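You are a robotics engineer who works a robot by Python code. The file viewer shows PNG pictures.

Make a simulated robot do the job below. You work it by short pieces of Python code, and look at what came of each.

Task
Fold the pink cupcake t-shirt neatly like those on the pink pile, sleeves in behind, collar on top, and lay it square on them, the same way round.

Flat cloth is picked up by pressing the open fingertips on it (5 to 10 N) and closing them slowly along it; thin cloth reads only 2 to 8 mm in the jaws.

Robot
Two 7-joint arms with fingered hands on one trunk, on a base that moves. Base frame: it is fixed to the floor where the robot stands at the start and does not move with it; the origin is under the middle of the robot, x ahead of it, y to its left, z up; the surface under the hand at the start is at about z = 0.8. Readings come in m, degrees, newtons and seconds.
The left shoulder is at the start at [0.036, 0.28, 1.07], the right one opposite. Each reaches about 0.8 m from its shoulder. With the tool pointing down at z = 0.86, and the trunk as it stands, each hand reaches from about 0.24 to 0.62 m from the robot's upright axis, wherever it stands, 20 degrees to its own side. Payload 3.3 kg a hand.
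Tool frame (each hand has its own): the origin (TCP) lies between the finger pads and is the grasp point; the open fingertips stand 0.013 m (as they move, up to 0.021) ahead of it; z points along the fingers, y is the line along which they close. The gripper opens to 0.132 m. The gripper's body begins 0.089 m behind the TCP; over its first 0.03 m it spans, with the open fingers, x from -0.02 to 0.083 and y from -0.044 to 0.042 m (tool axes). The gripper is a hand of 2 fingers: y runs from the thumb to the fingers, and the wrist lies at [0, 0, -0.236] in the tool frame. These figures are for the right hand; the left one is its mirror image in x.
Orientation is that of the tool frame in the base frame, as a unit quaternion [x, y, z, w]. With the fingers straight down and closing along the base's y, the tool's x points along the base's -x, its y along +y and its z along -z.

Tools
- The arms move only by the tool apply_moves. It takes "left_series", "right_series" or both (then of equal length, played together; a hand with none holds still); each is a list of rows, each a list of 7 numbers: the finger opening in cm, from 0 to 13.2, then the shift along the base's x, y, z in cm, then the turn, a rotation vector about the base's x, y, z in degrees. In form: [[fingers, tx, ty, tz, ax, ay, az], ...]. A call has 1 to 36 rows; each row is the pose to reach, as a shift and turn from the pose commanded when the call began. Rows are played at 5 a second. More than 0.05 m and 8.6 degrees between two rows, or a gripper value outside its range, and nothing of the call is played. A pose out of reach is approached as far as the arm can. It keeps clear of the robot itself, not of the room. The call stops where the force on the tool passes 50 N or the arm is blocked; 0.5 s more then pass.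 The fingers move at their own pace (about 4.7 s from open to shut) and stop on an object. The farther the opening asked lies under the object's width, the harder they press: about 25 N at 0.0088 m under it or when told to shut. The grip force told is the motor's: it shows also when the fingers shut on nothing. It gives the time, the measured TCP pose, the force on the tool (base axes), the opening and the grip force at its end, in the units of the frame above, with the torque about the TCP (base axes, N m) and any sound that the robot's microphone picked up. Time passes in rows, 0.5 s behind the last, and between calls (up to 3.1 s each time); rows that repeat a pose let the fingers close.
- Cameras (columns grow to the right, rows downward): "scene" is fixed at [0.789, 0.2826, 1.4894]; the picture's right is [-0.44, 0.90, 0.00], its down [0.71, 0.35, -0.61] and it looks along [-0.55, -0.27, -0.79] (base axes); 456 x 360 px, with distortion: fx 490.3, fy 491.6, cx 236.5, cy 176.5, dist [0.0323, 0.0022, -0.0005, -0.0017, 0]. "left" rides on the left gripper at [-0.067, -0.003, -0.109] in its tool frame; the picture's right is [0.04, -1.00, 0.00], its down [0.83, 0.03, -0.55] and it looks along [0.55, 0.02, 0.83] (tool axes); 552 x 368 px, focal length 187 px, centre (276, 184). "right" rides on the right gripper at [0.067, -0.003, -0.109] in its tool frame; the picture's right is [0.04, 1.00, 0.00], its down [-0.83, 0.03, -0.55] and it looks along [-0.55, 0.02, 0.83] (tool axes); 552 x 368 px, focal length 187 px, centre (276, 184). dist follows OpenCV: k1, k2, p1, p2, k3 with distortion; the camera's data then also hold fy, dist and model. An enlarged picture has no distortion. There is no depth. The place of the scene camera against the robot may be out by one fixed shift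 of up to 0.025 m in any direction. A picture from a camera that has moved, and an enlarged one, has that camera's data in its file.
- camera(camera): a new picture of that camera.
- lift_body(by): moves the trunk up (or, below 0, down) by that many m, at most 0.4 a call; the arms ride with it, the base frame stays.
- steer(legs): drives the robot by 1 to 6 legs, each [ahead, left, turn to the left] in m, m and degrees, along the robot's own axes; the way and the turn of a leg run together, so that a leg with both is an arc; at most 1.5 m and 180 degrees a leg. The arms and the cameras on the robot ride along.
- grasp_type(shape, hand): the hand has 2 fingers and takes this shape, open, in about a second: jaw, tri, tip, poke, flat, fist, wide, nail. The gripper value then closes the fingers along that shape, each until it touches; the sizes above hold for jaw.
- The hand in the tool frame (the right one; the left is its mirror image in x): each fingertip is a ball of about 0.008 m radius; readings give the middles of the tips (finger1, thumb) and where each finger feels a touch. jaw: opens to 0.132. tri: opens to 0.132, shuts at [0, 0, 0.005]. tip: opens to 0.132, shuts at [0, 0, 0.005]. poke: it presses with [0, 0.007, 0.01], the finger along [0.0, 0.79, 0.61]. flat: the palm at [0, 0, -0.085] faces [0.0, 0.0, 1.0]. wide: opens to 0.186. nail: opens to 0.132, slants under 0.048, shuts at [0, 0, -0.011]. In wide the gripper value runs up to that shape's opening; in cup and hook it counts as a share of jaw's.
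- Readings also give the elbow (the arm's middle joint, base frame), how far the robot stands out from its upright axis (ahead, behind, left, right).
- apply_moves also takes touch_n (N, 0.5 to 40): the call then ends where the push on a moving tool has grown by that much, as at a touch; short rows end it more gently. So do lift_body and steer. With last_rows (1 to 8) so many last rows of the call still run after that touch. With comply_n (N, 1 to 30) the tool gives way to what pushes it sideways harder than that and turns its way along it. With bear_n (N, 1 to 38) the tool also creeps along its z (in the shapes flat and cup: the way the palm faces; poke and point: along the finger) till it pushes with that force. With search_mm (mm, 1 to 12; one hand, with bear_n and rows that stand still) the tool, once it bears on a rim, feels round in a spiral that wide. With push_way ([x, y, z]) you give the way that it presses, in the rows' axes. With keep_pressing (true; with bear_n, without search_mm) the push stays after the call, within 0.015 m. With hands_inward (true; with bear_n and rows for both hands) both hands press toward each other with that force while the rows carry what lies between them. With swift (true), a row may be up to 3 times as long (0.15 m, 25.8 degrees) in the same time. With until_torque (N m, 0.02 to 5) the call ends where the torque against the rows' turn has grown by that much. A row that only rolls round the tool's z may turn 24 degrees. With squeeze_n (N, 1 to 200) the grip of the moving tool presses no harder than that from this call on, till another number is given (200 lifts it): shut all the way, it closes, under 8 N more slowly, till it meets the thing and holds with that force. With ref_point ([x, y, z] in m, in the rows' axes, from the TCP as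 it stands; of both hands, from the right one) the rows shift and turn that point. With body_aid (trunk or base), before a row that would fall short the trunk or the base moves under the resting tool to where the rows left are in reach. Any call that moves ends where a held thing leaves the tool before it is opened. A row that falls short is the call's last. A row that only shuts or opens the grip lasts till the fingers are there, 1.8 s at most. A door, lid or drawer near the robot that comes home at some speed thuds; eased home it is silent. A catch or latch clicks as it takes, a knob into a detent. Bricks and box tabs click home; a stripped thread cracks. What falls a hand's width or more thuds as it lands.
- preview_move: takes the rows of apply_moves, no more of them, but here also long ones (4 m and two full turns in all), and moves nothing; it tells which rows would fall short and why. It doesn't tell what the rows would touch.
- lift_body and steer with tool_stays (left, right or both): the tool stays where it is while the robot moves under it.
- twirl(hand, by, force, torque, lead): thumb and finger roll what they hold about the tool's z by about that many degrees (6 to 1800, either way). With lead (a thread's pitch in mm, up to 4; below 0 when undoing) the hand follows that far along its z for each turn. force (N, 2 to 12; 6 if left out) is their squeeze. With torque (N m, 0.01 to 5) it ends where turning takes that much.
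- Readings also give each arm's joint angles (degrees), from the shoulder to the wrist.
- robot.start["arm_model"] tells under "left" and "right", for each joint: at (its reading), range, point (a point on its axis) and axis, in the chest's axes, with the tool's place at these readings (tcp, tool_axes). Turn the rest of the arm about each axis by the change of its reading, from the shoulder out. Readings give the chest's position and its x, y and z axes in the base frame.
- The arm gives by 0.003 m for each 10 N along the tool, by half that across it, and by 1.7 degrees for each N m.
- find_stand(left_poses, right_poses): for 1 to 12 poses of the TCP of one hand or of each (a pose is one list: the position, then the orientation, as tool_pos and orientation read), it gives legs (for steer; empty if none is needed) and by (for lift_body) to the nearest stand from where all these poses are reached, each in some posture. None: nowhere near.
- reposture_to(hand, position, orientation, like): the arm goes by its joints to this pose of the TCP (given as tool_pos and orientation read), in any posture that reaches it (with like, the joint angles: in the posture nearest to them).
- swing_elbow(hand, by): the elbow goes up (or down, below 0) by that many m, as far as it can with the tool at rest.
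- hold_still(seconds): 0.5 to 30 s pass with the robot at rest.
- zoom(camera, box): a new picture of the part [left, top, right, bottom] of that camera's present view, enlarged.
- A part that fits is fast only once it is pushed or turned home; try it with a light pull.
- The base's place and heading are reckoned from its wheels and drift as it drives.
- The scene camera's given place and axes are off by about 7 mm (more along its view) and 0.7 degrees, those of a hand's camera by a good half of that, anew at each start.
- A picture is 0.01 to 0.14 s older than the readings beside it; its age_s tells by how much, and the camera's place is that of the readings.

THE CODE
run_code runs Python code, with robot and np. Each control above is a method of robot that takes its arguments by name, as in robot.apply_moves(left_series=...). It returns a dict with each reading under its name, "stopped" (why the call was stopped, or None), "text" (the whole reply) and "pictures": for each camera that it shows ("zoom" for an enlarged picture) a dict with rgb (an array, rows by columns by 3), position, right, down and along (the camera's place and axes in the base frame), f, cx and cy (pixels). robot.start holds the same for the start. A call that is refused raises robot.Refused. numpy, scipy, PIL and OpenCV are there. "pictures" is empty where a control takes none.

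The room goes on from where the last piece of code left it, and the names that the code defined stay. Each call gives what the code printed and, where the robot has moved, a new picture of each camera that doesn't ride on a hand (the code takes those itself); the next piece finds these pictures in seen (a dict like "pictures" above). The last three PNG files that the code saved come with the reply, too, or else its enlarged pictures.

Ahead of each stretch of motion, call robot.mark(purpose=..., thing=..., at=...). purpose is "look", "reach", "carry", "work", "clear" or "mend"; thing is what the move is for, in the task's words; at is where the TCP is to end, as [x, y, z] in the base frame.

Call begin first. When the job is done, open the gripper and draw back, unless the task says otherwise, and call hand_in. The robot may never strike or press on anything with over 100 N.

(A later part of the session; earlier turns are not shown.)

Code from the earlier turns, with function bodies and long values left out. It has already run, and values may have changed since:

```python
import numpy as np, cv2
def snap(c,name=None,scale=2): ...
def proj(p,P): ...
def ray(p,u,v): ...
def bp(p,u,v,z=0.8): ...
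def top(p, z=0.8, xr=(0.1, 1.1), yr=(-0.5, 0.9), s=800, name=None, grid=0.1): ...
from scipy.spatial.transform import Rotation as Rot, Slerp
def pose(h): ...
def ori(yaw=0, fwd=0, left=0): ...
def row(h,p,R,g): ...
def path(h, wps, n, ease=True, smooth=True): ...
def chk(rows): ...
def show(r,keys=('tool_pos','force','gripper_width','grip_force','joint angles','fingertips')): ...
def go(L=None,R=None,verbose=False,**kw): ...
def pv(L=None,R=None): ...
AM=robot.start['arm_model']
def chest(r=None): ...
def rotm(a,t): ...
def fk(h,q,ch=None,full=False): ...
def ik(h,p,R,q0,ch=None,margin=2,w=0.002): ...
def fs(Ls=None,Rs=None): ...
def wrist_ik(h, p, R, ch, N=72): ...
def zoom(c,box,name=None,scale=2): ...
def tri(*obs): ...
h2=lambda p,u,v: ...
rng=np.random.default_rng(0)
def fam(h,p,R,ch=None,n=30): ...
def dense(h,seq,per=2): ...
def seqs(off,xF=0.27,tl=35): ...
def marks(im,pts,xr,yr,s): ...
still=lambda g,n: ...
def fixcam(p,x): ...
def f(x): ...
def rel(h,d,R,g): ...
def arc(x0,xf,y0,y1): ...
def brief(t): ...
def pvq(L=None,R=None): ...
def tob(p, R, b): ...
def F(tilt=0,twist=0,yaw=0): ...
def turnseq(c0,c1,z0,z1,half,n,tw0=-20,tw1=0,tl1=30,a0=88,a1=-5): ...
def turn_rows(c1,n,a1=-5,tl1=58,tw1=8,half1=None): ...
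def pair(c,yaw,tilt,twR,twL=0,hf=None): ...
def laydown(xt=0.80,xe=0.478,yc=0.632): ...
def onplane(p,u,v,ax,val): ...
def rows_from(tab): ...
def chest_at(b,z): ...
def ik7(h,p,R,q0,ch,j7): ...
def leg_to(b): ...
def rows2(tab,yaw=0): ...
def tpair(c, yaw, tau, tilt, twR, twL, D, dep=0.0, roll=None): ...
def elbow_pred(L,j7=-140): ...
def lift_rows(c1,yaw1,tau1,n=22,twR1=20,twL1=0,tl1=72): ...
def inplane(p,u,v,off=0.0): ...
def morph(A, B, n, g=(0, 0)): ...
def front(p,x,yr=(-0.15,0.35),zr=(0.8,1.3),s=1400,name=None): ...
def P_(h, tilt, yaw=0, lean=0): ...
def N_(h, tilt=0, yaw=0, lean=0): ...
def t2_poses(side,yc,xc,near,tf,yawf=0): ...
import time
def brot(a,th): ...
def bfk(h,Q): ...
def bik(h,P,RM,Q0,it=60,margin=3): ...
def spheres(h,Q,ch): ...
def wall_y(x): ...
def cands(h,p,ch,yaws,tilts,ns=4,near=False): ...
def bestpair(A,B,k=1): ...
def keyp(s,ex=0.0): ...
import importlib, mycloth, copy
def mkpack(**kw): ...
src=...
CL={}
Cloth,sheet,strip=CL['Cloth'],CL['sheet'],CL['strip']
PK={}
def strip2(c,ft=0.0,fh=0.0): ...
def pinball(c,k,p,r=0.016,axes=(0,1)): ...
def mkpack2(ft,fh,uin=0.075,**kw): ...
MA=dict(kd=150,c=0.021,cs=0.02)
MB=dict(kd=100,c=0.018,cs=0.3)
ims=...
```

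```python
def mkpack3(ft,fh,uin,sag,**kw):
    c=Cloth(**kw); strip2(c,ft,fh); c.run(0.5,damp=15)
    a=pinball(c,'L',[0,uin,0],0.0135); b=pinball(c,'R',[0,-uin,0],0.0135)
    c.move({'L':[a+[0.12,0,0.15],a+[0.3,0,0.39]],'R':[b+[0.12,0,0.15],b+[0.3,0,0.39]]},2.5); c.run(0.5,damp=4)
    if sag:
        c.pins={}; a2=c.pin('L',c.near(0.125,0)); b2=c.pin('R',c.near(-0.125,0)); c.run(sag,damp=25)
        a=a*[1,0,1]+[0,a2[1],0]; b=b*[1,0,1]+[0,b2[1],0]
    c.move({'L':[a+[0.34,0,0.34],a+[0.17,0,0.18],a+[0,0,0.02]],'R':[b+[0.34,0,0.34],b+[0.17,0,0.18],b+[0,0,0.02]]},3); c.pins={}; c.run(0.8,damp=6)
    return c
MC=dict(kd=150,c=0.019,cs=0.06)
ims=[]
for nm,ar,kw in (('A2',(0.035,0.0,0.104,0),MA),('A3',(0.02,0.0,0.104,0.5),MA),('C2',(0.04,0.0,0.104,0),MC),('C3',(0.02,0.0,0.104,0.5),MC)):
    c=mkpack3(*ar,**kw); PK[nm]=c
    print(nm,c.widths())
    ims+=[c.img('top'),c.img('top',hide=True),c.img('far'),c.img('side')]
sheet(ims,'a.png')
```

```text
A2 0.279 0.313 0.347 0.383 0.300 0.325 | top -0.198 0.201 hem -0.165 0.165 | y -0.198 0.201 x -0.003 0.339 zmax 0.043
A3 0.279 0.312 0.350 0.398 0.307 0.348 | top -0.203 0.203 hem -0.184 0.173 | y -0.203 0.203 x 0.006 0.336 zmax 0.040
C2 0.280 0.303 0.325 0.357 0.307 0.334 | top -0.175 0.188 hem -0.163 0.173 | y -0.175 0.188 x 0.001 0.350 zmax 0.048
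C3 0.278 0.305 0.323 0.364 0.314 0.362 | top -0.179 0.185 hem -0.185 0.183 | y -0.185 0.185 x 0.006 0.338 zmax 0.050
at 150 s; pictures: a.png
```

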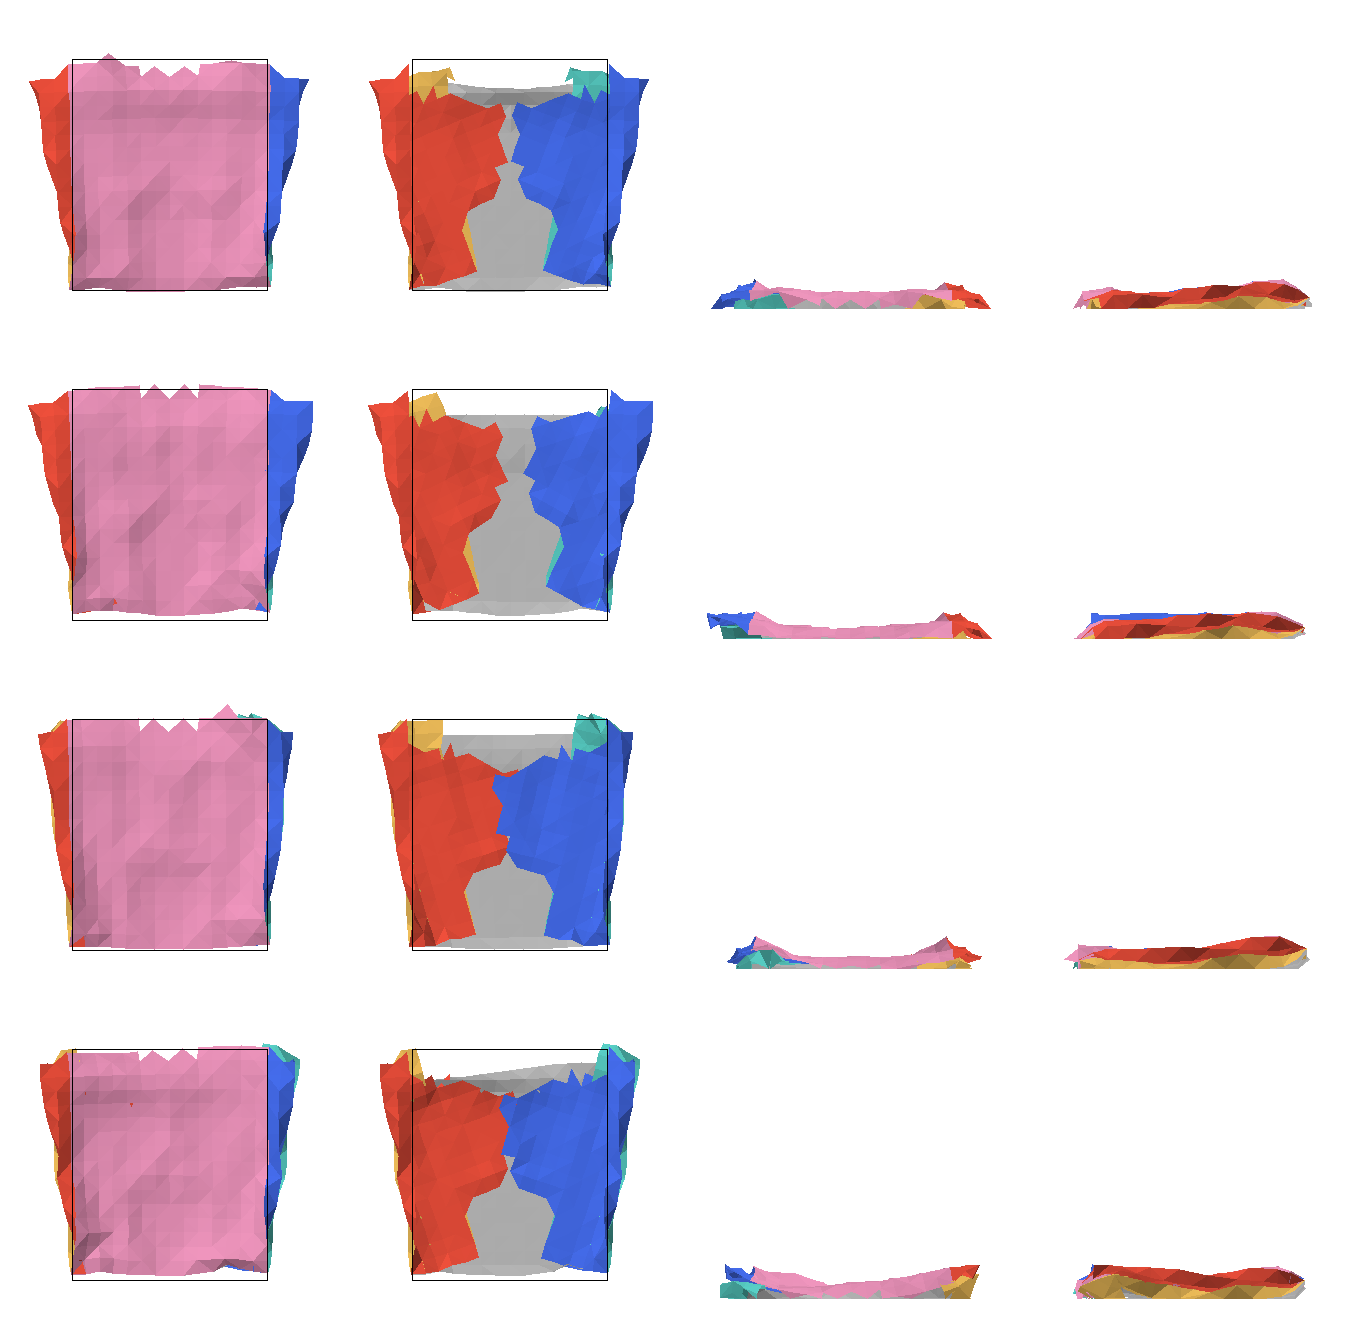

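```python
def T2(c,s,vn=0.0624,vf=0.291,hn=0.145,hf=0.24,wn=None,wf=None,u=0.125,ims=None,dn=0.0,ze=0.022,yend=0.125,pre=0.0):
    wn=hn if wn is None else wn; wf=hf if wf is None else wf
    c.pins={}; i,j=c.near(s*u,vn),c.near(s*u,vf)
    a=c.pin('n',i); b=c.pin('f',j); gap=abs(c.U[j,1]-c.U[i,1])-0.003
    ae=np.array([a[0],s*yend,ze]); be=np.array([b[0],s*yend,ze])
    def at(t,a,b,bulge=0):
        tw=t**(1+bulge)
        A=a+[dn*t,-s*wn*tw,hn*t]; B=b+[0,-s*wf*tw,hf*t]
        B[0]=A[0]+np.sqrt(max(gap**2-(B[1]-A[1])**2-(B[2]-A[2])**2,1e-4)); return A,B
    a0=a.copy();b0=b.copy(); a0[2]=b0[2]=ze
    up=[at(t,a0,b0,pre) for t in np.linspace(0.2,1,7)]
    c.move({'n':[p[0] for p in up],'f':[p[1] for p in up]},2.0); c.run(0.4,damp=5)
    if ims is not None: ims+=[c.img('top'),c.img('far')]
    dnw=[at(t,ae,be) for t in np.linspace(0.9,0,8)]
    c.move({'n':[p[0] for p in dnw],'f':[p[1] for p in dnw]},2.2); c.pins={}; c.run(0.5,damp=6)
def trial(nm,name='a.png',**kw):
    c=copy.deepcopy(PK[nm]); ims=[]
    T2(c,-1,ims=ims,**kw); w1=c.widths(); T2(c,1,**kw)
    print(nm,kw,'\n   ',w1,'\n   ',c.widths())
    return c,ims+[c.img('top'),c.img('top',hide=True)]
allims=[]
for nm,kw in (('A2',dict()),('C2',dict()),('A2',dict(hn=0.19,hf=0.245)),('C2',dict(vn=0.104,hn=0.16))):
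    c,ims=trial(nm,**kw); allims+=ims
sheet(allims,'a.png')
```

```text
A2 {} 
    0.252 0.275 0.294 0.307 0.296 0.326 | top -0.118 0.201 hem -0.166 0.164 | y -0.166 0.201 x -0.002 0.338 zmax 0.047 
    0.219 0.234 0.238 0.229 0.292 0.325 | top -0.119 0.119 hem -0.165 0.162 | y -0.165 0.162 x 0.001 0.341 zmax 0.056
C2 {} 
    0.255 0.268 0.283 0.304 0.312 0.333 | top -0.117 0.191 hem -0.162 0.173 | y -0.162 0.191 x 0.005 0.348 zmax 0.058 
    0.235 0.225 0.231 0.227 0.302 0.329 | top -0.121 0.118 hem -0.162 0.168 | y -0.162 0.168 x 0.012 0.348 zmax 0.059
A2 {'hn': 0.19, 'hf': 0.245} 
    0.243 0.278 0.298 0.308 0.292 0.324 | top -0.121 0.197 hem -0.164 0.163 | y -0.164 0.197 x -0.004 0.342 zmax 0.051 
    0.208 0.242 0.246 0.244 0.269 0.324 | top -0.123 0.124 hem -0.164 0.160 | y -0.164 0.160 x 0.003 0.347 zmax 0.051
C2 {'vn': 0.104, 'hn': 0.16} 
    0.234 0.259 0.284 0.305 0.305 0.333 | top -0.120 0.189 hem -0.162 0.173 | y -0.162 0.189 x 0.004 0.348 zmax 0.058 
    0.194 0.231 0.238 0.245 0.297 0.330 | top -0.124 0.128 hem -0.162 0.170 | y -0.162 0.170 x 0.024 0.359 zmax 0.075
at 150 s; pictures: a.png
```

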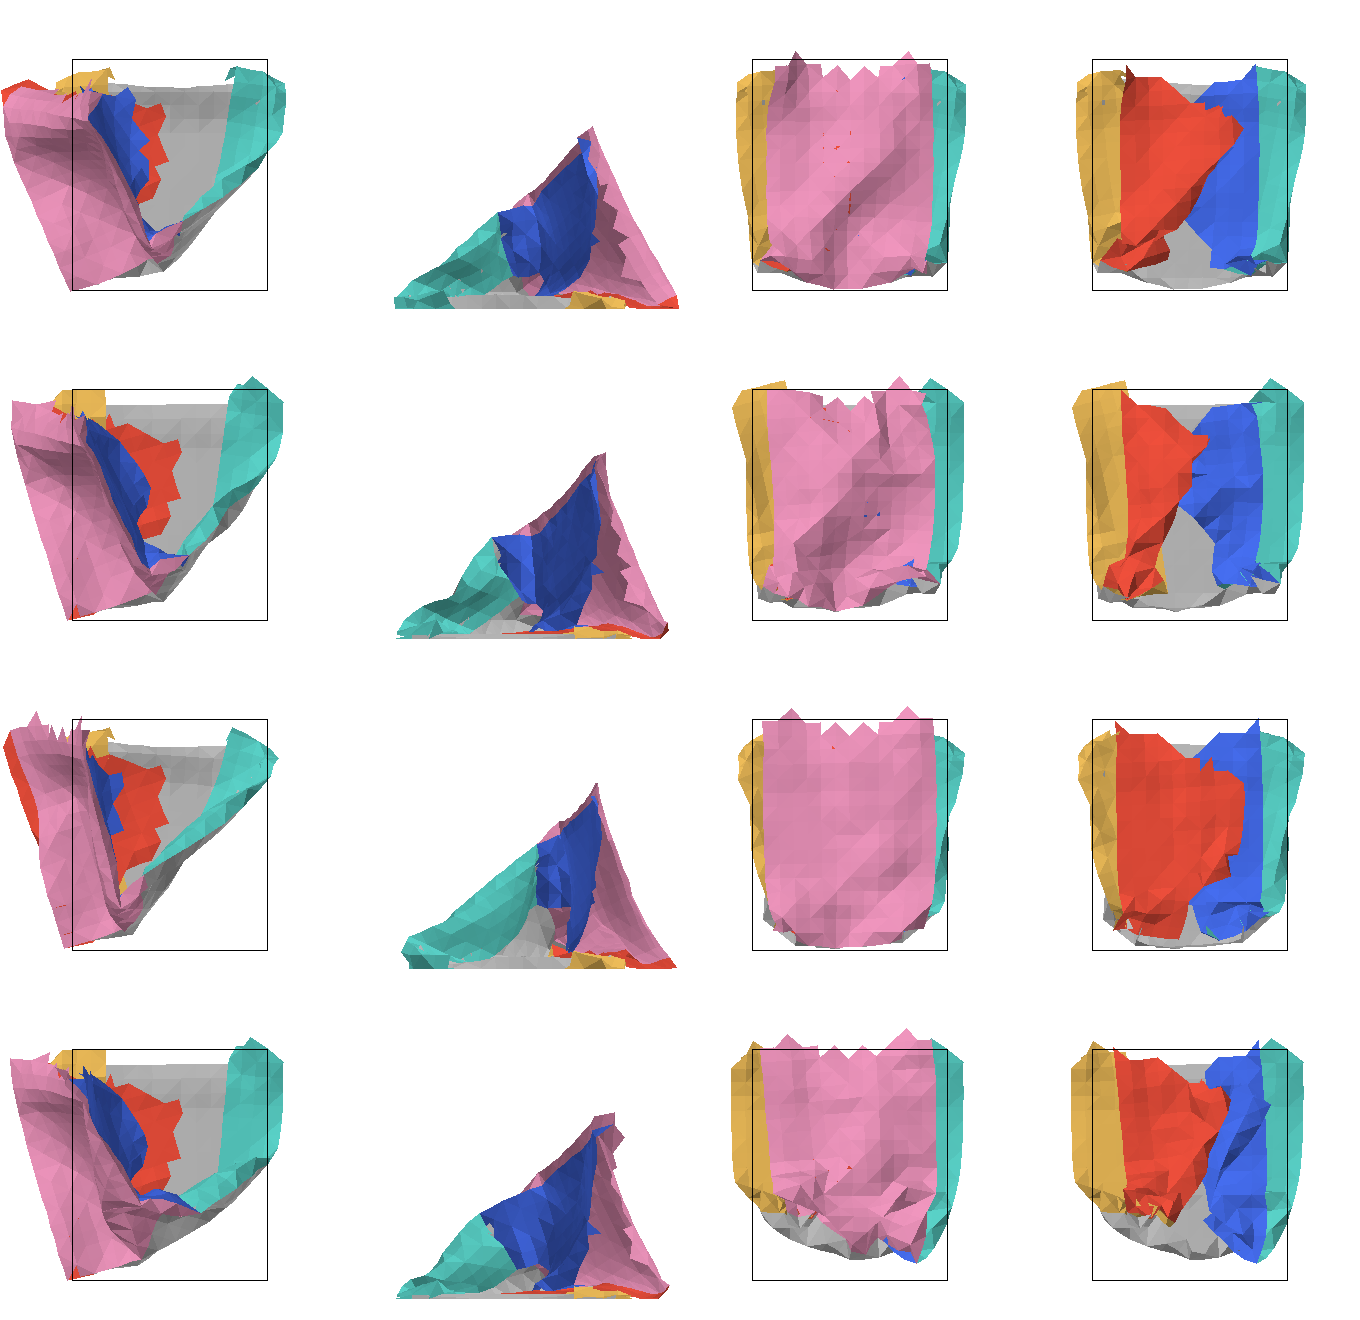

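```python
def T2b(c,s,mode='bite',vn=0.0208,un=0.125,vf=0.291,uf=0.1456,hn=0.12,hf=0.24,wn=None,wf=None,ims=None,dn=0.0,ze=0.022,yf=0.143,pre=0.0,post=0.0,out=0.0):
    wn=hn if wn is None else wn; wf=hf if wf is None else wf
    c.pins={}; j=c.near(s*uf,vf)
    if mode=='bite':
        i=c.near(s*un,0); a=pinball(c,'n',c.X[i]+[0.012,0,0],0.016); gap=np.linalg.norm((c.X[j]-a)[:2])-0.004
    else:
        i=c.near(s*un,vn); a=c.pin('n',i); gap=np.linalg.norm(c.U[j]-c.U[i])-0.004
    b=c.pin('f',j)
    ae=np.array([a[0],a[1],min(ze,a[2])]); be=np.array([b[0],s*yf,ze])
    def at(t,a,b,bulge=0):
        tw=t**(1+bulge)
        A=a+[dn*t,-s*wn*tw,hn*t]; B=b+[0,-s*wf*tw,hf*t]
        B[0]=A[0]+np.sqrt(max(gap**2-(B[1]-A[1])**2-(B[2]-A[2])**2,1e-4)); return A,B
    a0=a.copy();b0=b.copy(); b0[2]=ze
    up=[at(t,a0,b0,pre) for t in np.linspace(0.2,1,7)]
    c.move({'n':[p[0] for p in up],'f':[p[1] for p in up]},2.0); c.run(0.4,damp=5)
    if ims is not None: ims+=[c.img('top'),c.img('far')]
    dnw=[at(t,ae,be,post) for t in np.linspace(0.9,0,8)]
    c.move({'n':[p[0] for p in dnw],'f':[p[1] for p in dnw]},2.2); c.pins={}; c.run(0.5,damp=6)
def trial(nm,**kw):
    c=copy.deepcopy(PK[nm]); ims=[]
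    T2b(c,-1,ims=ims,**kw); T2b(c,1,**kw)
    print(nm,kw,'\n   ',c.widths())
    return c,ims+[c.img('top'),c.img('top',hide=True)]
allims=[]
for nm,kw in (('C2',dict(mode='bite',hn=0.14,dn=0.04)),('A2',dict(mode='bite',hn=0.14,dn=0.0)),('C2',dict(mode='pinch',hn=0.14,dn=0.02)),('C2',dict(mode='bite',hn=0.06,hf=0.21))):
    c,ims=trial(nm,**kw); allims+=ims
sheet(allims,'a.png')
```

```text
C2 {'mode': 'bite', 'hn': 0.14, 'dn': 0.04} 
    0.284 0.283 0.278 0.284 0.203 0.244 | top -0.143 0.143 hem -0.161 0.132 | y -0.161 0.143 x 0.002 0.349 zmax 0.048
A2 {'mode': 'bite', 'hn': 0.14, 'dn': 0.0} 
    0.273 0.267 0.275 0.285 0.158 0.297 | top -0.143 0.145 hem -0.144 0.155 | y -0.144 0.155 x -0.008 0.341 zmax 0.053
C2 {'mode': 'pinch', 'hn': 0.14, 'dn': 0.02} 
    0.263 0.271 0.272 0.272 0.249 0.243 | top -0.141 0.135 hem -0.164 0.113 | y -0.164 0.136 x 0.008 0.352 zmax 0.053
C2 {'mode': 'bite', 'hn': 0.06, 'hf': 0.21} 
    0.282 0.275 0.297 0.321 0.289 0.333 | top -0.157 0.164 hem -0.163 0.172 | y -0.163 0.172 x -0.003 0.350 zmax 0.042
at 150 s; pictures: a.png
```

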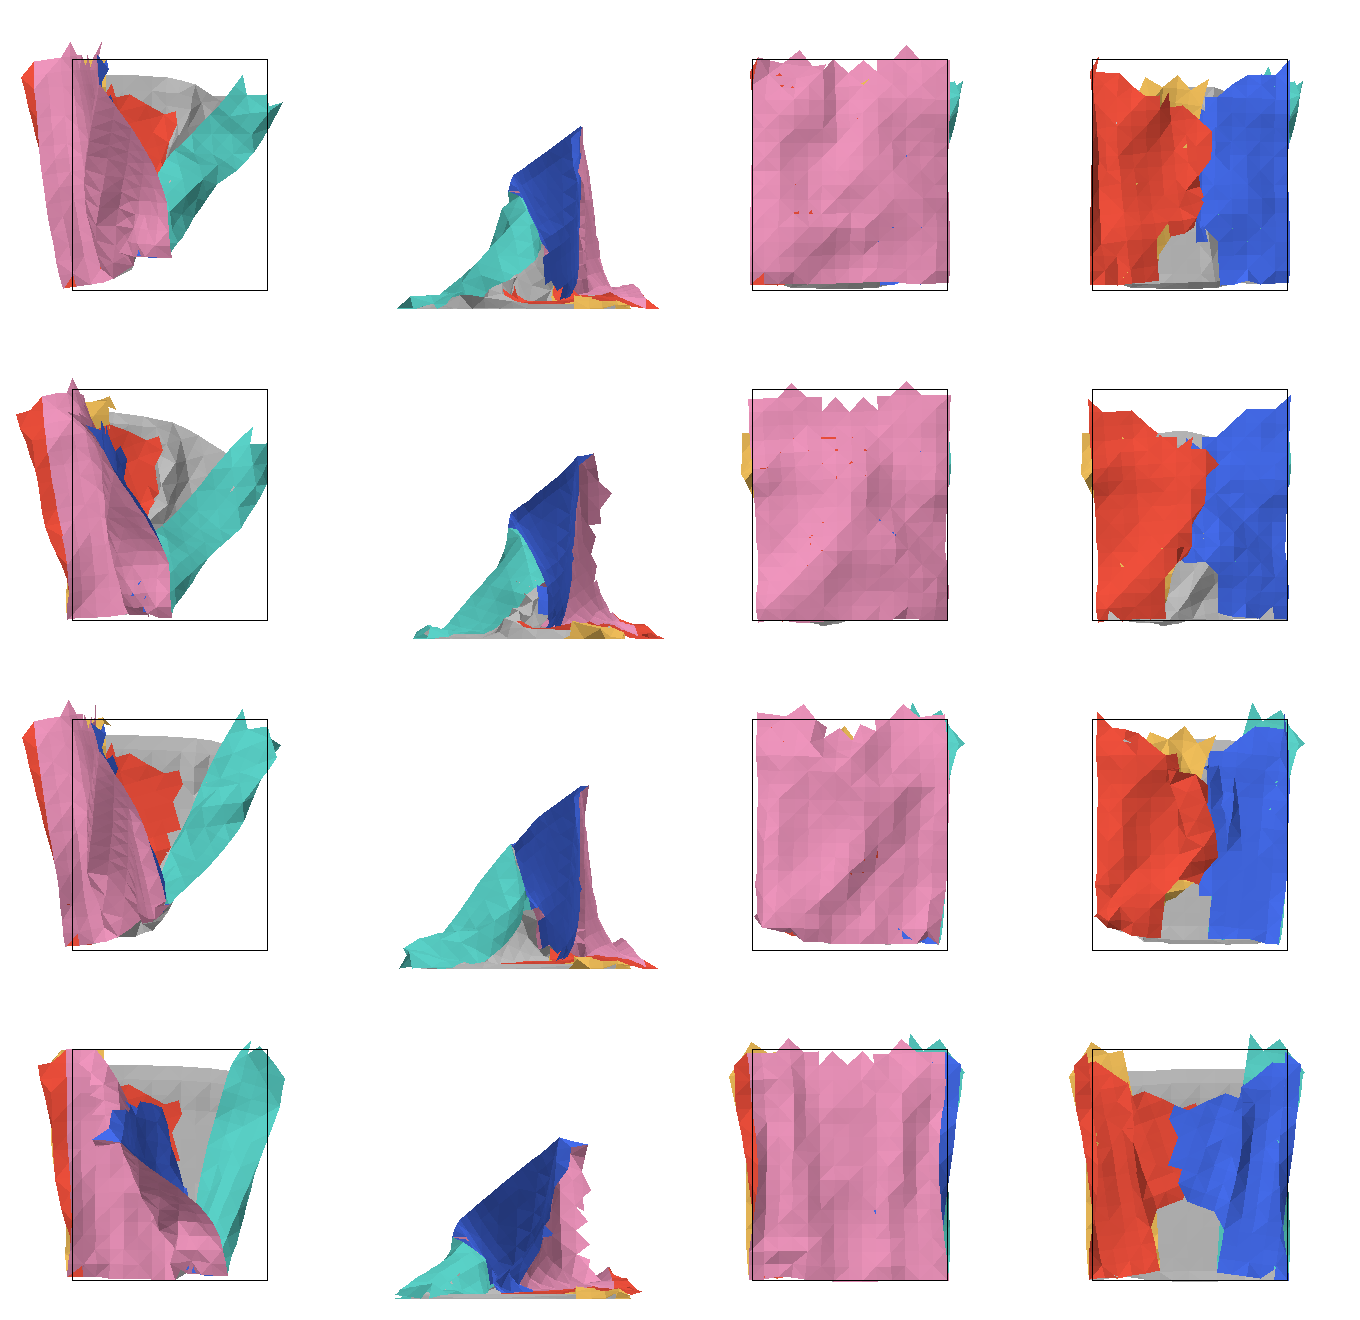

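```python
import cv2
def score(c):
    m=np.zeros((500,500),np.uint8); H=np.zeros((500,500),np.float32)
    P=np.c_[250+c.X[:,1]*1000,80+c.X[:,0]*1000].round().astype(np.int32); z=c.X[c.T,2].mean(1)
    for t in np.argsort(z): cv2.fillConvexPoly(H,P[c.T[t]],float(z[t]))
    m=H>0; R=np.zeros_like(m); R[80:410,250-140:250+140]=True
    u,v=c.U.T; idl=np.c_[np.abs(v),np.where(np.abs(u)>0.14,np.sign(u)*(0.28-np.abs(u)),u)]
    dv=np.linalg.norm(c.X[:,:2]-idl,axis=1)
    return 'W %.3f L %.3f out %.1f%% gap %.1f%% hmean %.3f h98 %.3f dev top %.3f hem %.3f'%(np.ptp(c.X[:,1]),np.ptp(c.X[:,0]),100*(m&~R).sum()/R.sum(),100*(R&~m).sum()/R.sum(),H[m].mean(),np.percentile(H[m],98),dv[v>0].mean(),dv[v<0].mean())
for nm in ('A0','A2','C2','C3'): print(nm,score(PK[nm]))
t0=time.time(); allims=[]
for kw in (dict(hn=0.09,hf=0.24,dn=0.02),dict(hn=0.115,hf=0.24,dn=0.03),dict(hn=0.13,wn=0.09,hf=0.24,dn=0.03),dict(un=0.0728,hn=0.07,hf=0.24,dn=0.02)):
    for nm in ('A2','C2'):
        c=copy.deepcopy(PK[nm]); T2b(c,-1,**kw); T2b(c,1,**kw); print(nm,kw,score(c)); allims+=[c.img('top'),c.img('top',hide=True)]
sheet(allims,'a.png'); print(time.time()-t0)
```

```text
A0 W 0.301 L 0.341 out 4.7% gap 1.7% hmean 0.020 h98 0.034 dev top 0.018 hem 0.010
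A2 W 0.399 L 0.341 out 18.7% gap 2.9% hmean 0.019 h98 0.034 dev top 0.042 hem 0.025
C2 W 0.363 L 0.349 out 15.0% gap 1.7% hmean 0.019 h98 0.039 dev top 0.033 hem 0.026
C3 W 0.370 L 0.332 out 16.7% gap 4.2% hmean 0.022 h98 0.044 dev top 0.037 hem 0.030
A2 {'hn': 0.09, 'hf': 0.24, 'dn': 0.02} W 0.328 L 0.348 out 8.8% gap 3.8% hmean 0.020 h98 0.033 dev top 0.021 hem 0.028
C2 {'hn': 0.09, 'hf': 0.24, 'dn': 0.02} W 0.332 L 0.353 out 8.0% gap 2.0% hmean 0.022 h98 0.040 dev top 0.014 hem 0.023
A2 {'hn': 0.115, 'hf': 0.24, 'dn': 0.03} W 0.326 L 0.348 out 7.1% gap 3.1% hmean 0.020 h98 0.035 dev top 0.018 hem 0.030
C2 {'hn': 0.115, 'hf': 0.24, 'dn': 0.03} W 0.329 L 0.350 out 7.0% gap 1.8% hmean 0.020 h98 0.035 dev top 0.015 hem 0.021
A2 {'hn': 0.13, 'wn': 0.09, 'hf': 0.24, 'dn': 0.03} W 0.326 L 0.350 out 7.4% gap 2.4% hmean 0.019 h98 0.031 dev top 0.015 hem 0.031
C2 {'hn': 0.13, 'wn': 0.09, 'hf': 0.24, 'dn': 0.03} W 0.331 L 0.353 out 8.9% gap 1.9% hmean 0.021 h98 0.035 dev top 0.016 hem 0.026
A2 {'un': 0.0728, 'hn': 0.07, 'hf': 0.24, 'dn': 0.02} W 0.329 L 0.345 out 6.2% gap 4.6% hmean 0.022 h98 0.037 dev top 0.013 hem 0.028
C2 {'un': 0.0728, 'hn': 0.07, 'hf': 0.24, 'dn': 0.02} W 0.334 L 0.353 out 7.0% gap 3.3% hmean 0.024 h98 0.042 dev top 0.015 hem 0.023
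103.69563698768616
at 150 s; pictures: a.png
```

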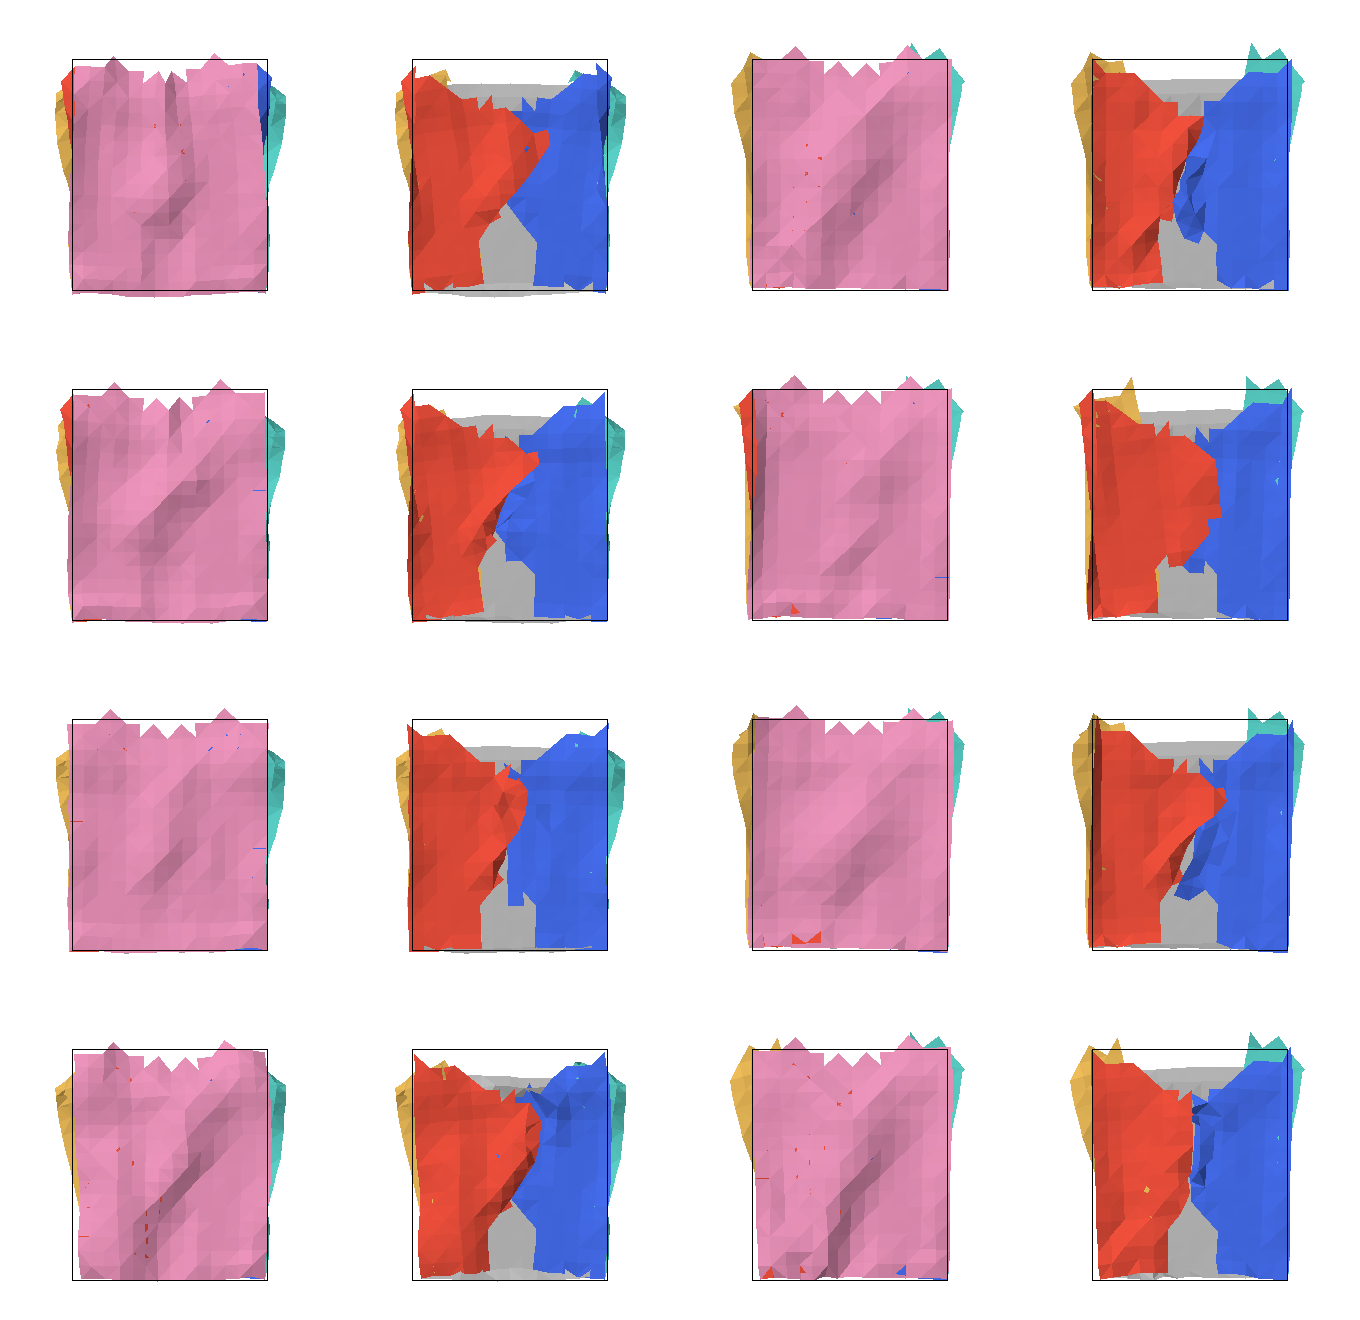

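```python
def deep(c,k,y,dep=0.035):
    m=np.abs(c.X[:,1]-y)<0.02; x0=c.X[m,0].min()
    ids=np.where((np.abs(c.X[:,1]-y)<0.012)&(np.abs(c.X[:,0]-(x0+dep-0.006))<0.012))[0]
    return c.pin(k,ids)
def carry(c,yl=0.075,yr=-0.075,dep=0.035,ims=None):
    c.pins={}; a=deep(c,'L',yl,dep); b=deep(c,'R',yr,dep)
    def seg(P,A,dur):
        P=np.array(P,float); A=np.array(A,float)
        def tr(t):
            t=0.5-0.5*np.cos(np.pi*t); T=np.linspace(0,1,len(P))
            d=np.array([np.interp(t,T,P[:,i]) for i in range(3)]); R=Rot.from_euler('y',np.interp(t,T,A),degrees=True).as_matrix()
            return {'L':(a+d,R),'R':(b+d,R)}
        c.run(dur,tr)
    seg([[0,0,0],[0.07,0,0.15],[0.2,0,0.3],[0.27,0,0.39]],[0,20,35,40],2.5); c.run(1.2,damp=3)
    if ims is not None: ims+=[c.img('near'),c.img('side')]
    seg([[0.27,0,0.39],[0.31,0,0.34],[0.29,0,0.29],[0.15,0,0.15],[0,0,0.0]],[40,40,40,25,0],3); c.pins={}; c.run(0.6,damp=6)
t0=time.time(); allims=[]
for nm in ('A2','C2'):
    kw=dict(hn=0.125,hf=0.24,dn=0.03)
    c=copy.deepcopy(PK[nm]); T2b(c,-1,**kw); T2b(c,1,**kw); print(nm,'T2',score(c)); allims+=[c.img('top'),c.img('top',hide=True)]
    carry(c); print(nm,'T2+carry',score(c),c.widths()); allims+=[c.img('top'),c.img('top',hide=True)]
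for kw in (dict(hn=0.125,hf=0.25,wf=0.23,dn=0.03,uf=0.125,yf=0.125),dict(hn=0.125,hf=0.26,wf=0.22,dn=0.03,uf=0.104,yf=0.104)):
    for nm in ('A2','C2'):
        c=copy.deepcopy(PK[nm]); T2b(c,-1,**kw); T2b(c,1,**kw); print(nm,kw,score(c),c.widths()); allims+=[c.img('top'),c.img('top',hide=True)]
sheet(allims,'a.png'); print(time.time()-t0)
print(robot.start['text'][-1200:])
```

```text
A2 T2 W 0.324 L 0.351 out 6.6% gap 3.0% hmean 0.019 h98 0.033 dev top 0.015 hem 0.030
A2 T2+carry W 0.338 L 0.350 out 11.6% gap 1.1% hmean 0.018 h98 0.031 dev top 0.027 hem 0.025 0.283 0.280 0.316 0.329 0.291 0.310 | top -0.169 0.166 hem -0.150 0.169 | y -0.169 0.169 x -0.005 0.345 zmax 0.043
C2 T2 W 0.334 L 0.348 out 6.7% gap 2.5% hmean 0.024 h98 0.042 dev top 0.012 hem 0.027
C2 T2+carry W 0.329 L 0.337 out 7.3% gap 4.5% hmean 0.028 h98 0.049 dev top 0.022 hem 0.027 0.282 0.277 0.289 0.305 0.289 0.285 | top -0.163 0.143 hem -0.148 0.167 | y -0.163 0.167 x 0.005 0.341 zmax 0.051
A2 {'hn': 0.125, 'hf': 0.25, 'wf': 0.23, 'dn': 0.03, 'uf': 0.125, 'yf': 0.125} W 0.327 L 0.347 out 7.7% gap 3.6% hmean 0.020 h98 0.037 dev top 0.020 hem 0.030 0.281 0.279 0.273 0.280 0.287 0.326 | top -0.137 0.161 hem -0.165 0.162 | y -0.165 0.162 x -0.006 0.341 zmax 0.041
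C2 {'hn': 0.125, 'hf': 0.25, 'wf': 0.23, 'dn': 0.03, 'uf': 0.125, 'yf': 0.125} W 0.321 L 0.346 out 4.7% gap 3.1% hmean 0.026 h98 0.044 dev top 0.010 hem 0.027 0.286 0.281 0.278 0.273 0.239 0.300 | top -0.144 0.143 hem -0.163 0.158 | y -0.163 0.158 x 0.003 0.349 zmax 0.046
A2 {'hn': 0.125, 'hf': 0.26, 'wf': 0.22, 'dn': 0.03, 'uf': 0.104, 'yf': 0.104} W 0.325 L 0.349 out 5.5% gap 4.6% hmean 0.022 h98 0.038 dev top 0.021 hem 0.028 0.270 0.242 0.238 0.220 0.287 0.324 | top -0.127 0.137 hem -0.164 0.160 | y -0.164 0.160 x -0.007 0.342 zmax 0.041
C2 {'hn': 0.125, 'hf': 0.26, 'wf': 0.22, 'dn': 0.03, 'uf': 0.104, 'yf': 0.104} W 0.317 L 0.347 out 6.6% gap 2.2% hmean 0.024 h98 0.043 dev top 0.014 hem 0.023 0.285 0.282 0.270 0.250 0.286 0.300 | top -0.140 0.145 hem -0.163 0.154 | y -0.163 0.154 x -0.001 0.346 zmax 0.046
91.35128259658813
time_s: 0.0
left_tool_pos: [0.3747, 0.2355, 1.1025]
left_orientation: [0.002, 1.0, 0.001, 0.0]
left_force: [0.0, 0.0, 0.0]
left_ft_torque: [0.0, 0.0, 0.0]
left_gripper_width: 0.1319
left_grip_force: 0.0
left_shape: jaw
left_fingertips: [[0.0, 0.0742, 0.0052], [-0.0001, -0.0751, 0.0052]]
left_joint angles: [164.8, 3.8, -145.2, 77.5, -82.8, 75.6, -140.4]
left_elbow: [0.155, 0.283, 1.337]
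right_tool_pos: [0.3933, -0.1144, 1.0387]
right_orientation: [0.001, 1.0, 0.0, 0.001]
right_force: [0.0, 0.0, 0.0]
right_ft_torque: [0.0, 0.0, 0.0]
right_gripper_width: 0.1319
right_grip_force: 0.0
right_shape: jaw
right_fingertips: [[0.0001, 0.0742, 0.0049], [0.0002, -0.074, 0.0053]]
right_joint angles: [152.4, -1.7, -124.8, 77.2, -73.1, 63.8, 69.8]
right_elbow: [0.203, -0.248, 1.308]
trunk travel left (down, up): [-0.352, 0.409]
robot x, y, heading: [0.0002, -0.006, 0.2]
stands out: [0.47, 0.28, 0.35, 0.34]
chest position: [0.0197, 0.0005, 1.0701]
chest axes: [[0.9969, 0.0, -0.0789], [0.0, 1.0, -0.0004], [0.0789, 0.0004, 0.9969]]
at 150 s; pictures: a.png
```

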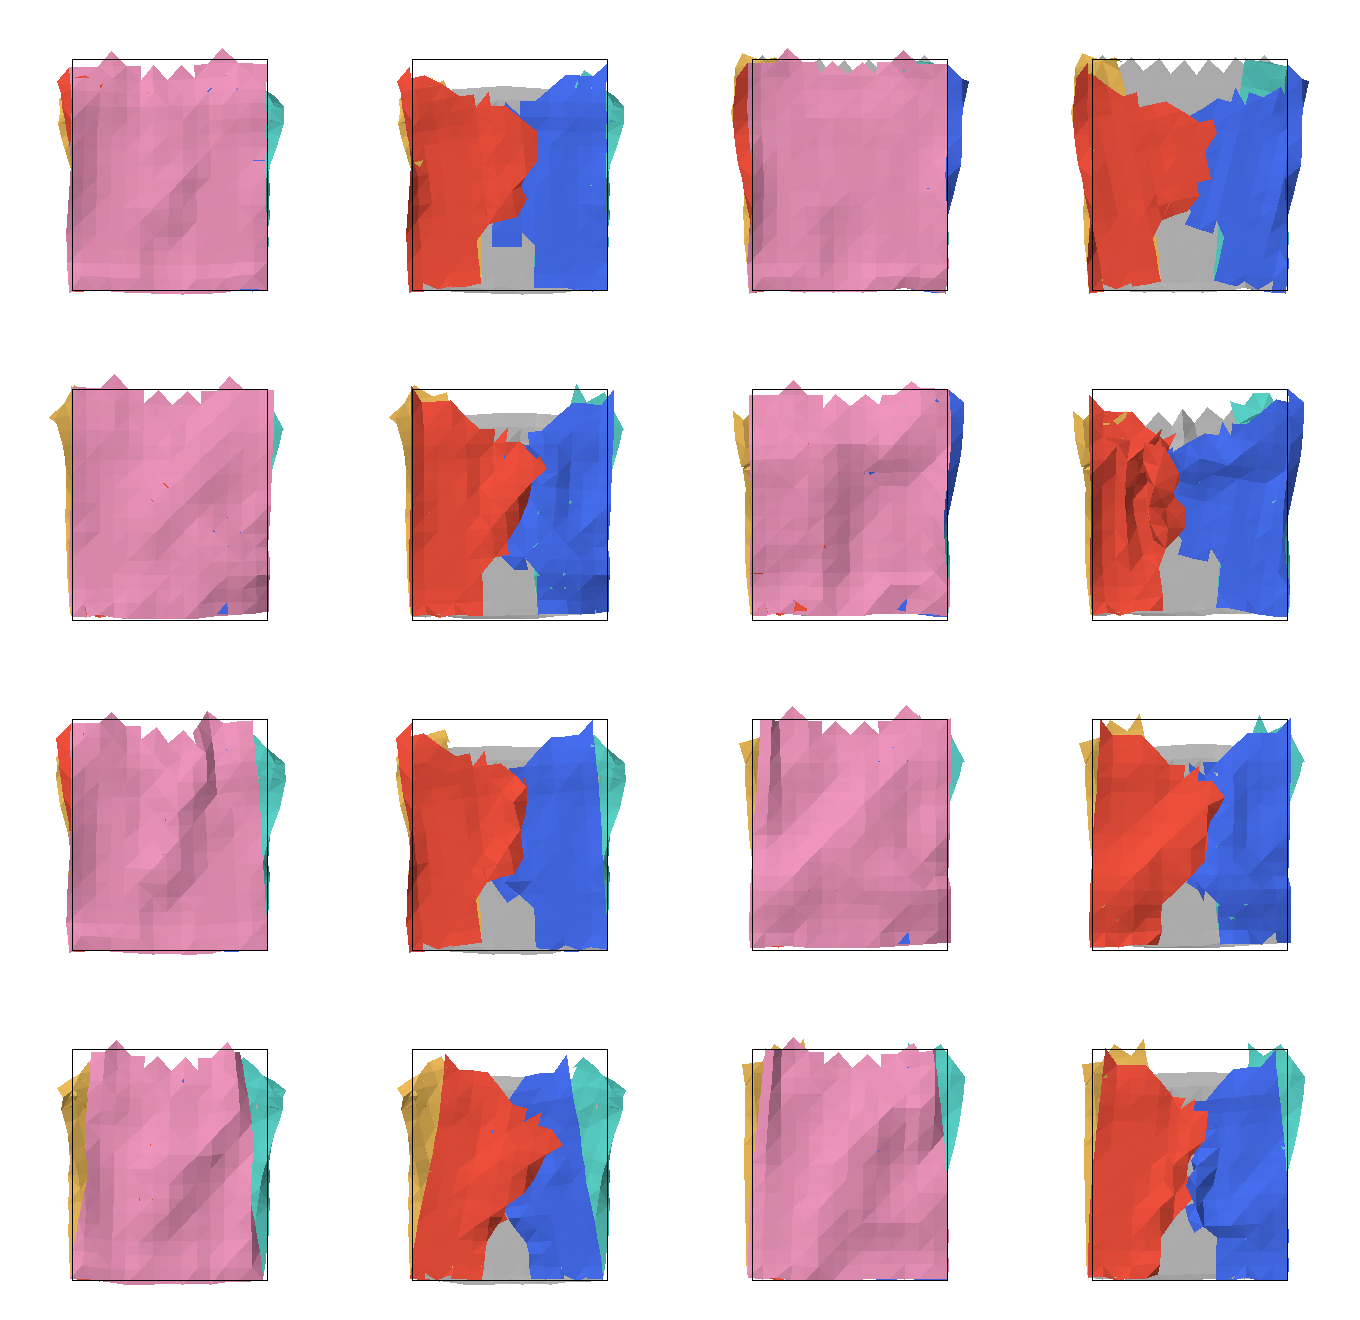

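```python
def chest_at2(b,z):
    t=np.clip((1.28-z)/0.21,0,1.3); Rz=Rot.from_euler('z',b[2],degrees=True).as_matrix()
    return np.array([b[0],b[1],0])+Rz@np.array([0.0062+0.0135*t,0,z]), Rz@Rot.from_euler('y',0.7+3.8*t,degrees=True).as_matrix()
def family(h,p,R,ch,ns=60,sep=14,margin=2):
    lo,hi=np.array(AM[h]['range']).T
    P=np.tile(ch[1].T@(np.array(p)-ch[0]),(ns,1)); RM=np.tile(ch[1].T@R.as_matrix(),(ns,1,1))
    Q,e,er,pts=bik(h,P,RM,lo+(hi-lo)*rng.random((ns,7)),it=60,margin=margin)
    ok=(e<0.001)&(er<0.5); Q=Q[ok]; out=[]
    for q in Q[np.argsort(Q[:,6])]:
        if all(np.abs(q-r).max()>sep for r in out): out.append(q)
    if not out: print('   none',round(e.min(),3)); return []
    C,r=spheres(h,np.array(out),ch); wl=(wall_y(C[...,0])-C[...,1]-r).min(1)
    for q,c_,w in zip(out,C,wl): print('   ',q.round(0),'elbow',c_[3].round(2),'wall %.3f'%w)
    return out
np.set_printoptions(suppress=True,linewidth=170)
for b in ((0.0,0.52,33),):
    ch=chest_at2(b,1.07)
    for nm,h,p,R in (('L hold','left',(0.49,0.745,0.862),F(60)),('L lift','left',(0.515,0.62,0.985),F(62)),('L hold2','left',(0.49,0.505,0.862),F(60,0,-15)),
                     ('R far1','right',(0.76,0.745,0.855),P_('right',60,58)),('R lift1','right',(0.725,0.51,1.10),P_('right',55,45)),('R far2','right',(0.76,0.50,0.855),P_('right',45,55)),('R lift2','right',(0.725,0.735,1.10),P_('right',62,55))):
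        print(nm); family(h,p,R,ch,sep=20)
```

```text
L hold
    [  35.  -13.  -39.   96.    2.  -68. -170.] elbow [0.06 0.79 0.84] wall 0.082
    [  42.   -6.  -43.   95.  -13.  -68. -147.] elbow [0.07 0.84 0.85] wall 0.041
    [  54.    2.  -54.   94.  -30.  -64. -115.] elbow [0.08 0.89 0.89] wall -0.013
    [ 69.   6. -70.  93. -38. -57. -88.] elbow [0.1  0.93 0.96] wall -0.050
    [ 87.   7. -91.  93. -37. -49. -64.] elbow [0.12 0.94 1.03] wall -0.062
    [ 105.    0. -114.   94.  -31.  -41.  -40.] elbow [0.13 0.91 1.11] wall -0.038
    [ 124.  -15. -139.   95.  -18.  -35.  -15.] elbow [0.14 0.83 1.19] wall 0.039
    [ 30. -21. -34.  95.  16. -67. 167.] elbow [0.06 0.75 0.84] wall 0.082
L lift
    [ 85. -21. -60.  75. -61. -64. -69.] elbow [0.17 0.81 1.04] wall 0.062
    [101. -19. -77.  74. -62. -48. -47.] elbow [0.17 0.81 1.11] wall 0.057
    [118. -21. -97.  77. -54. -32. -26.] elbow [0.15 0.8  1.17] wall 0.076
L hold2
   none 0.012
R far1
    [  92.   19. -109.   36.  -14.   12. -170.] elbow [0.46 0.4  1.05] wall 0.143
    [  97.   16. -139.   38.    4.   13. -144.] elbow [0.46 0.41 1.06] wall 0.143
    [ 95.   1. 145.  22.  38.  -6. -71.] elbow [0.44 0.44 1.05] wall 0.143
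    [ 92.  -5. 113.  22.  37. -24. -44.] elbow [0.43 0.46 1.05] wall 0.143
    [ 79. -13.  64.  36.  16. -50.   6.] elbow [0.4  0.49 1.  ] wall 0.143
    [ 70.  -8.  41.  37.  -8. -52.  43.] elbow [0.4  0.47 0.97] wall 0.143
    [ 75.  10. -14.  22. -37. -23. 107.] elbow [0.44 0.42 1.  ] wall 0.143
    [ 85.   8. -37.   4. -38.  -3. 120.] elbow [0.44 0.44 1.05] wall 0.143
    [ 81.  15. -54.  24. -36.  -2. 141.] elbow [0.45 0.42 1.02] wall 0.143
    [ 86.  19. -84.  32. -26.   7. 168.] elbow [0.46 0.4  1.03] wall 0.143
R lift1
    [ 119.   55.  -75.   76.  -73.   -5. -170.] elbow [0.45 0.21 1.15] wall 0.373
    [ -61.  125.  105.   76.  -73.   -4. -170.] elbow [0.45 0.21 1.15] wall 0.373
    [ 131.   56.  -97.   80.  -63.    3. -164.] elbow [0.43 0.2  1.18] wall 0.373
    [ 147.   52. -126.   83.  -47.   12. -154.] elbow [0.41 0.19 1.22] wall 0.373
    [ -32.  128.   52.   83.  -46.   12. -153.] elbow [0.41 0.19 1.22] wall 0.373
    [ -19.  138.   22.   87.  -23.   18. -139.] elbow [0.38 0.21 1.26] wall 0.373
    [156.   8. 145.  84.  45.  13. -99.] elbow [0.35 0.34 1.31] wall 0.373
    [134.  -5. 102.  73.  82. -13. -77.] elbow [0.37 0.43 1.25] wall 0.373
    [  78.    8.   18.   86.   28. -113.   38.] elbow [0.45 0.42 1.02] wall 0.373
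    [  82.   -0.   38.   87.  -17. -112.   64.] elbow [0.43 0.45 1.03] wall 0.373
R far2
    [ 114.   53. -130.   70.  -24.   17. -170.] elbow [0.46 0.22 1.12] wall 0.387
    [ -54.  143.    5.   71.   15.   19. -140.] elbow [0.46 0.27 1.17] wall 0.387
    [ 118.   18.  145.   63.   54.    4. -107.] elbow [0.46 0.36 1.16] wall 0.387
    [111.  12. 125.  57.  67. -11. -92.] elbow [0.46 0.39 1.13] wall 0.387
    [ 85.   4.  60.  48.  80. -69. -54.] elbow [0.45 0.42 1.04] wall 0.387
    [ 74.   4.  41.  56.  68. -88. -31.] elbow [0.44 0.42 0.99] wall 0.387
    [ 64.   2.  42.  70.  22. -95.  11.] elbow [0.42 0.42 0.94] wall 0.387
    [ 63.   2.  50.  72.  -9. -95.  35.] elbow [0.42 0.42 0.93] wall 0.387
    [ 64.  29.  20.  48. -81. -57. 120.] elbow [0.46 0.3  0.97] wall 0.387
    [ 67.  42. -15.  52. -76. -28. 137.] elbow [0.46 0.26 0.99] wall 0.387
    [ 82.  53. -63.  61. -58.  -0. 159.] elbow [0.46 0.23 1.04] wall 0.387
    [ 94.  56. -88.  65. -47.   8. 170.] elbow [0.46 0.22 1.07] wall 0.387
R lift2
    [ 117.   24.  -92.   49.  -47.    4. -170.] elbow [0.45 0.37 1.17] wall 0.154
    [ 126.   22. -120.   55.  -30.   14. -150.] elbow [0.44 0.36 1.2 ] wall 0.154
    [ 134.   17. -145.   58.  -10.   18. -130.] elbow [0.42 0.37 1.23] wall 0.154
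    [132.  -7. 145.  49.  47.   4. -70.] elbow [0.38 0.45 1.23] wall 0.154
    [125. -12. 117.  42.  58. -13. -49.] elbow [0.38 0.48 1.2 ] wall 0.154
    [118. -15.  94.  39.  62. -29. -35.] elbow [0.38 0.49 1.19] wall 0.154
    [ 96. -17.  37.  50.  45. -71.  12.] elbow [0.38 0.52 1.1 ] wall 0.154
    [ 88. -15.  27.  56.  24. -78.  36.] elbow [0.39 0.51 1.07] wall 0.154
    [ 85.  -6.  23.  56. -27. -78.  86.] elbow [0.42 0.48 1.05] wall 0.154
    [ 88.   2.  14.  48. -48. -69. 112.] elbow [0.44 0.45 1.06] wall 0.154
    [ 95.  13. -15.  40. -61. -45. 140.] elbow [0.45 0.41 1.1 ] wall 0.154
    [101.  18. -37.  39. -62. -29. 154.] elbow [0.46 0.4  1.12] wall 0.154
    [107.  21. -60.  42. -59. -13. 169.] elbow [0.45 0.38 1.14] wall 0.154
at 150 s; pictures: none, as the robot has not moved
```

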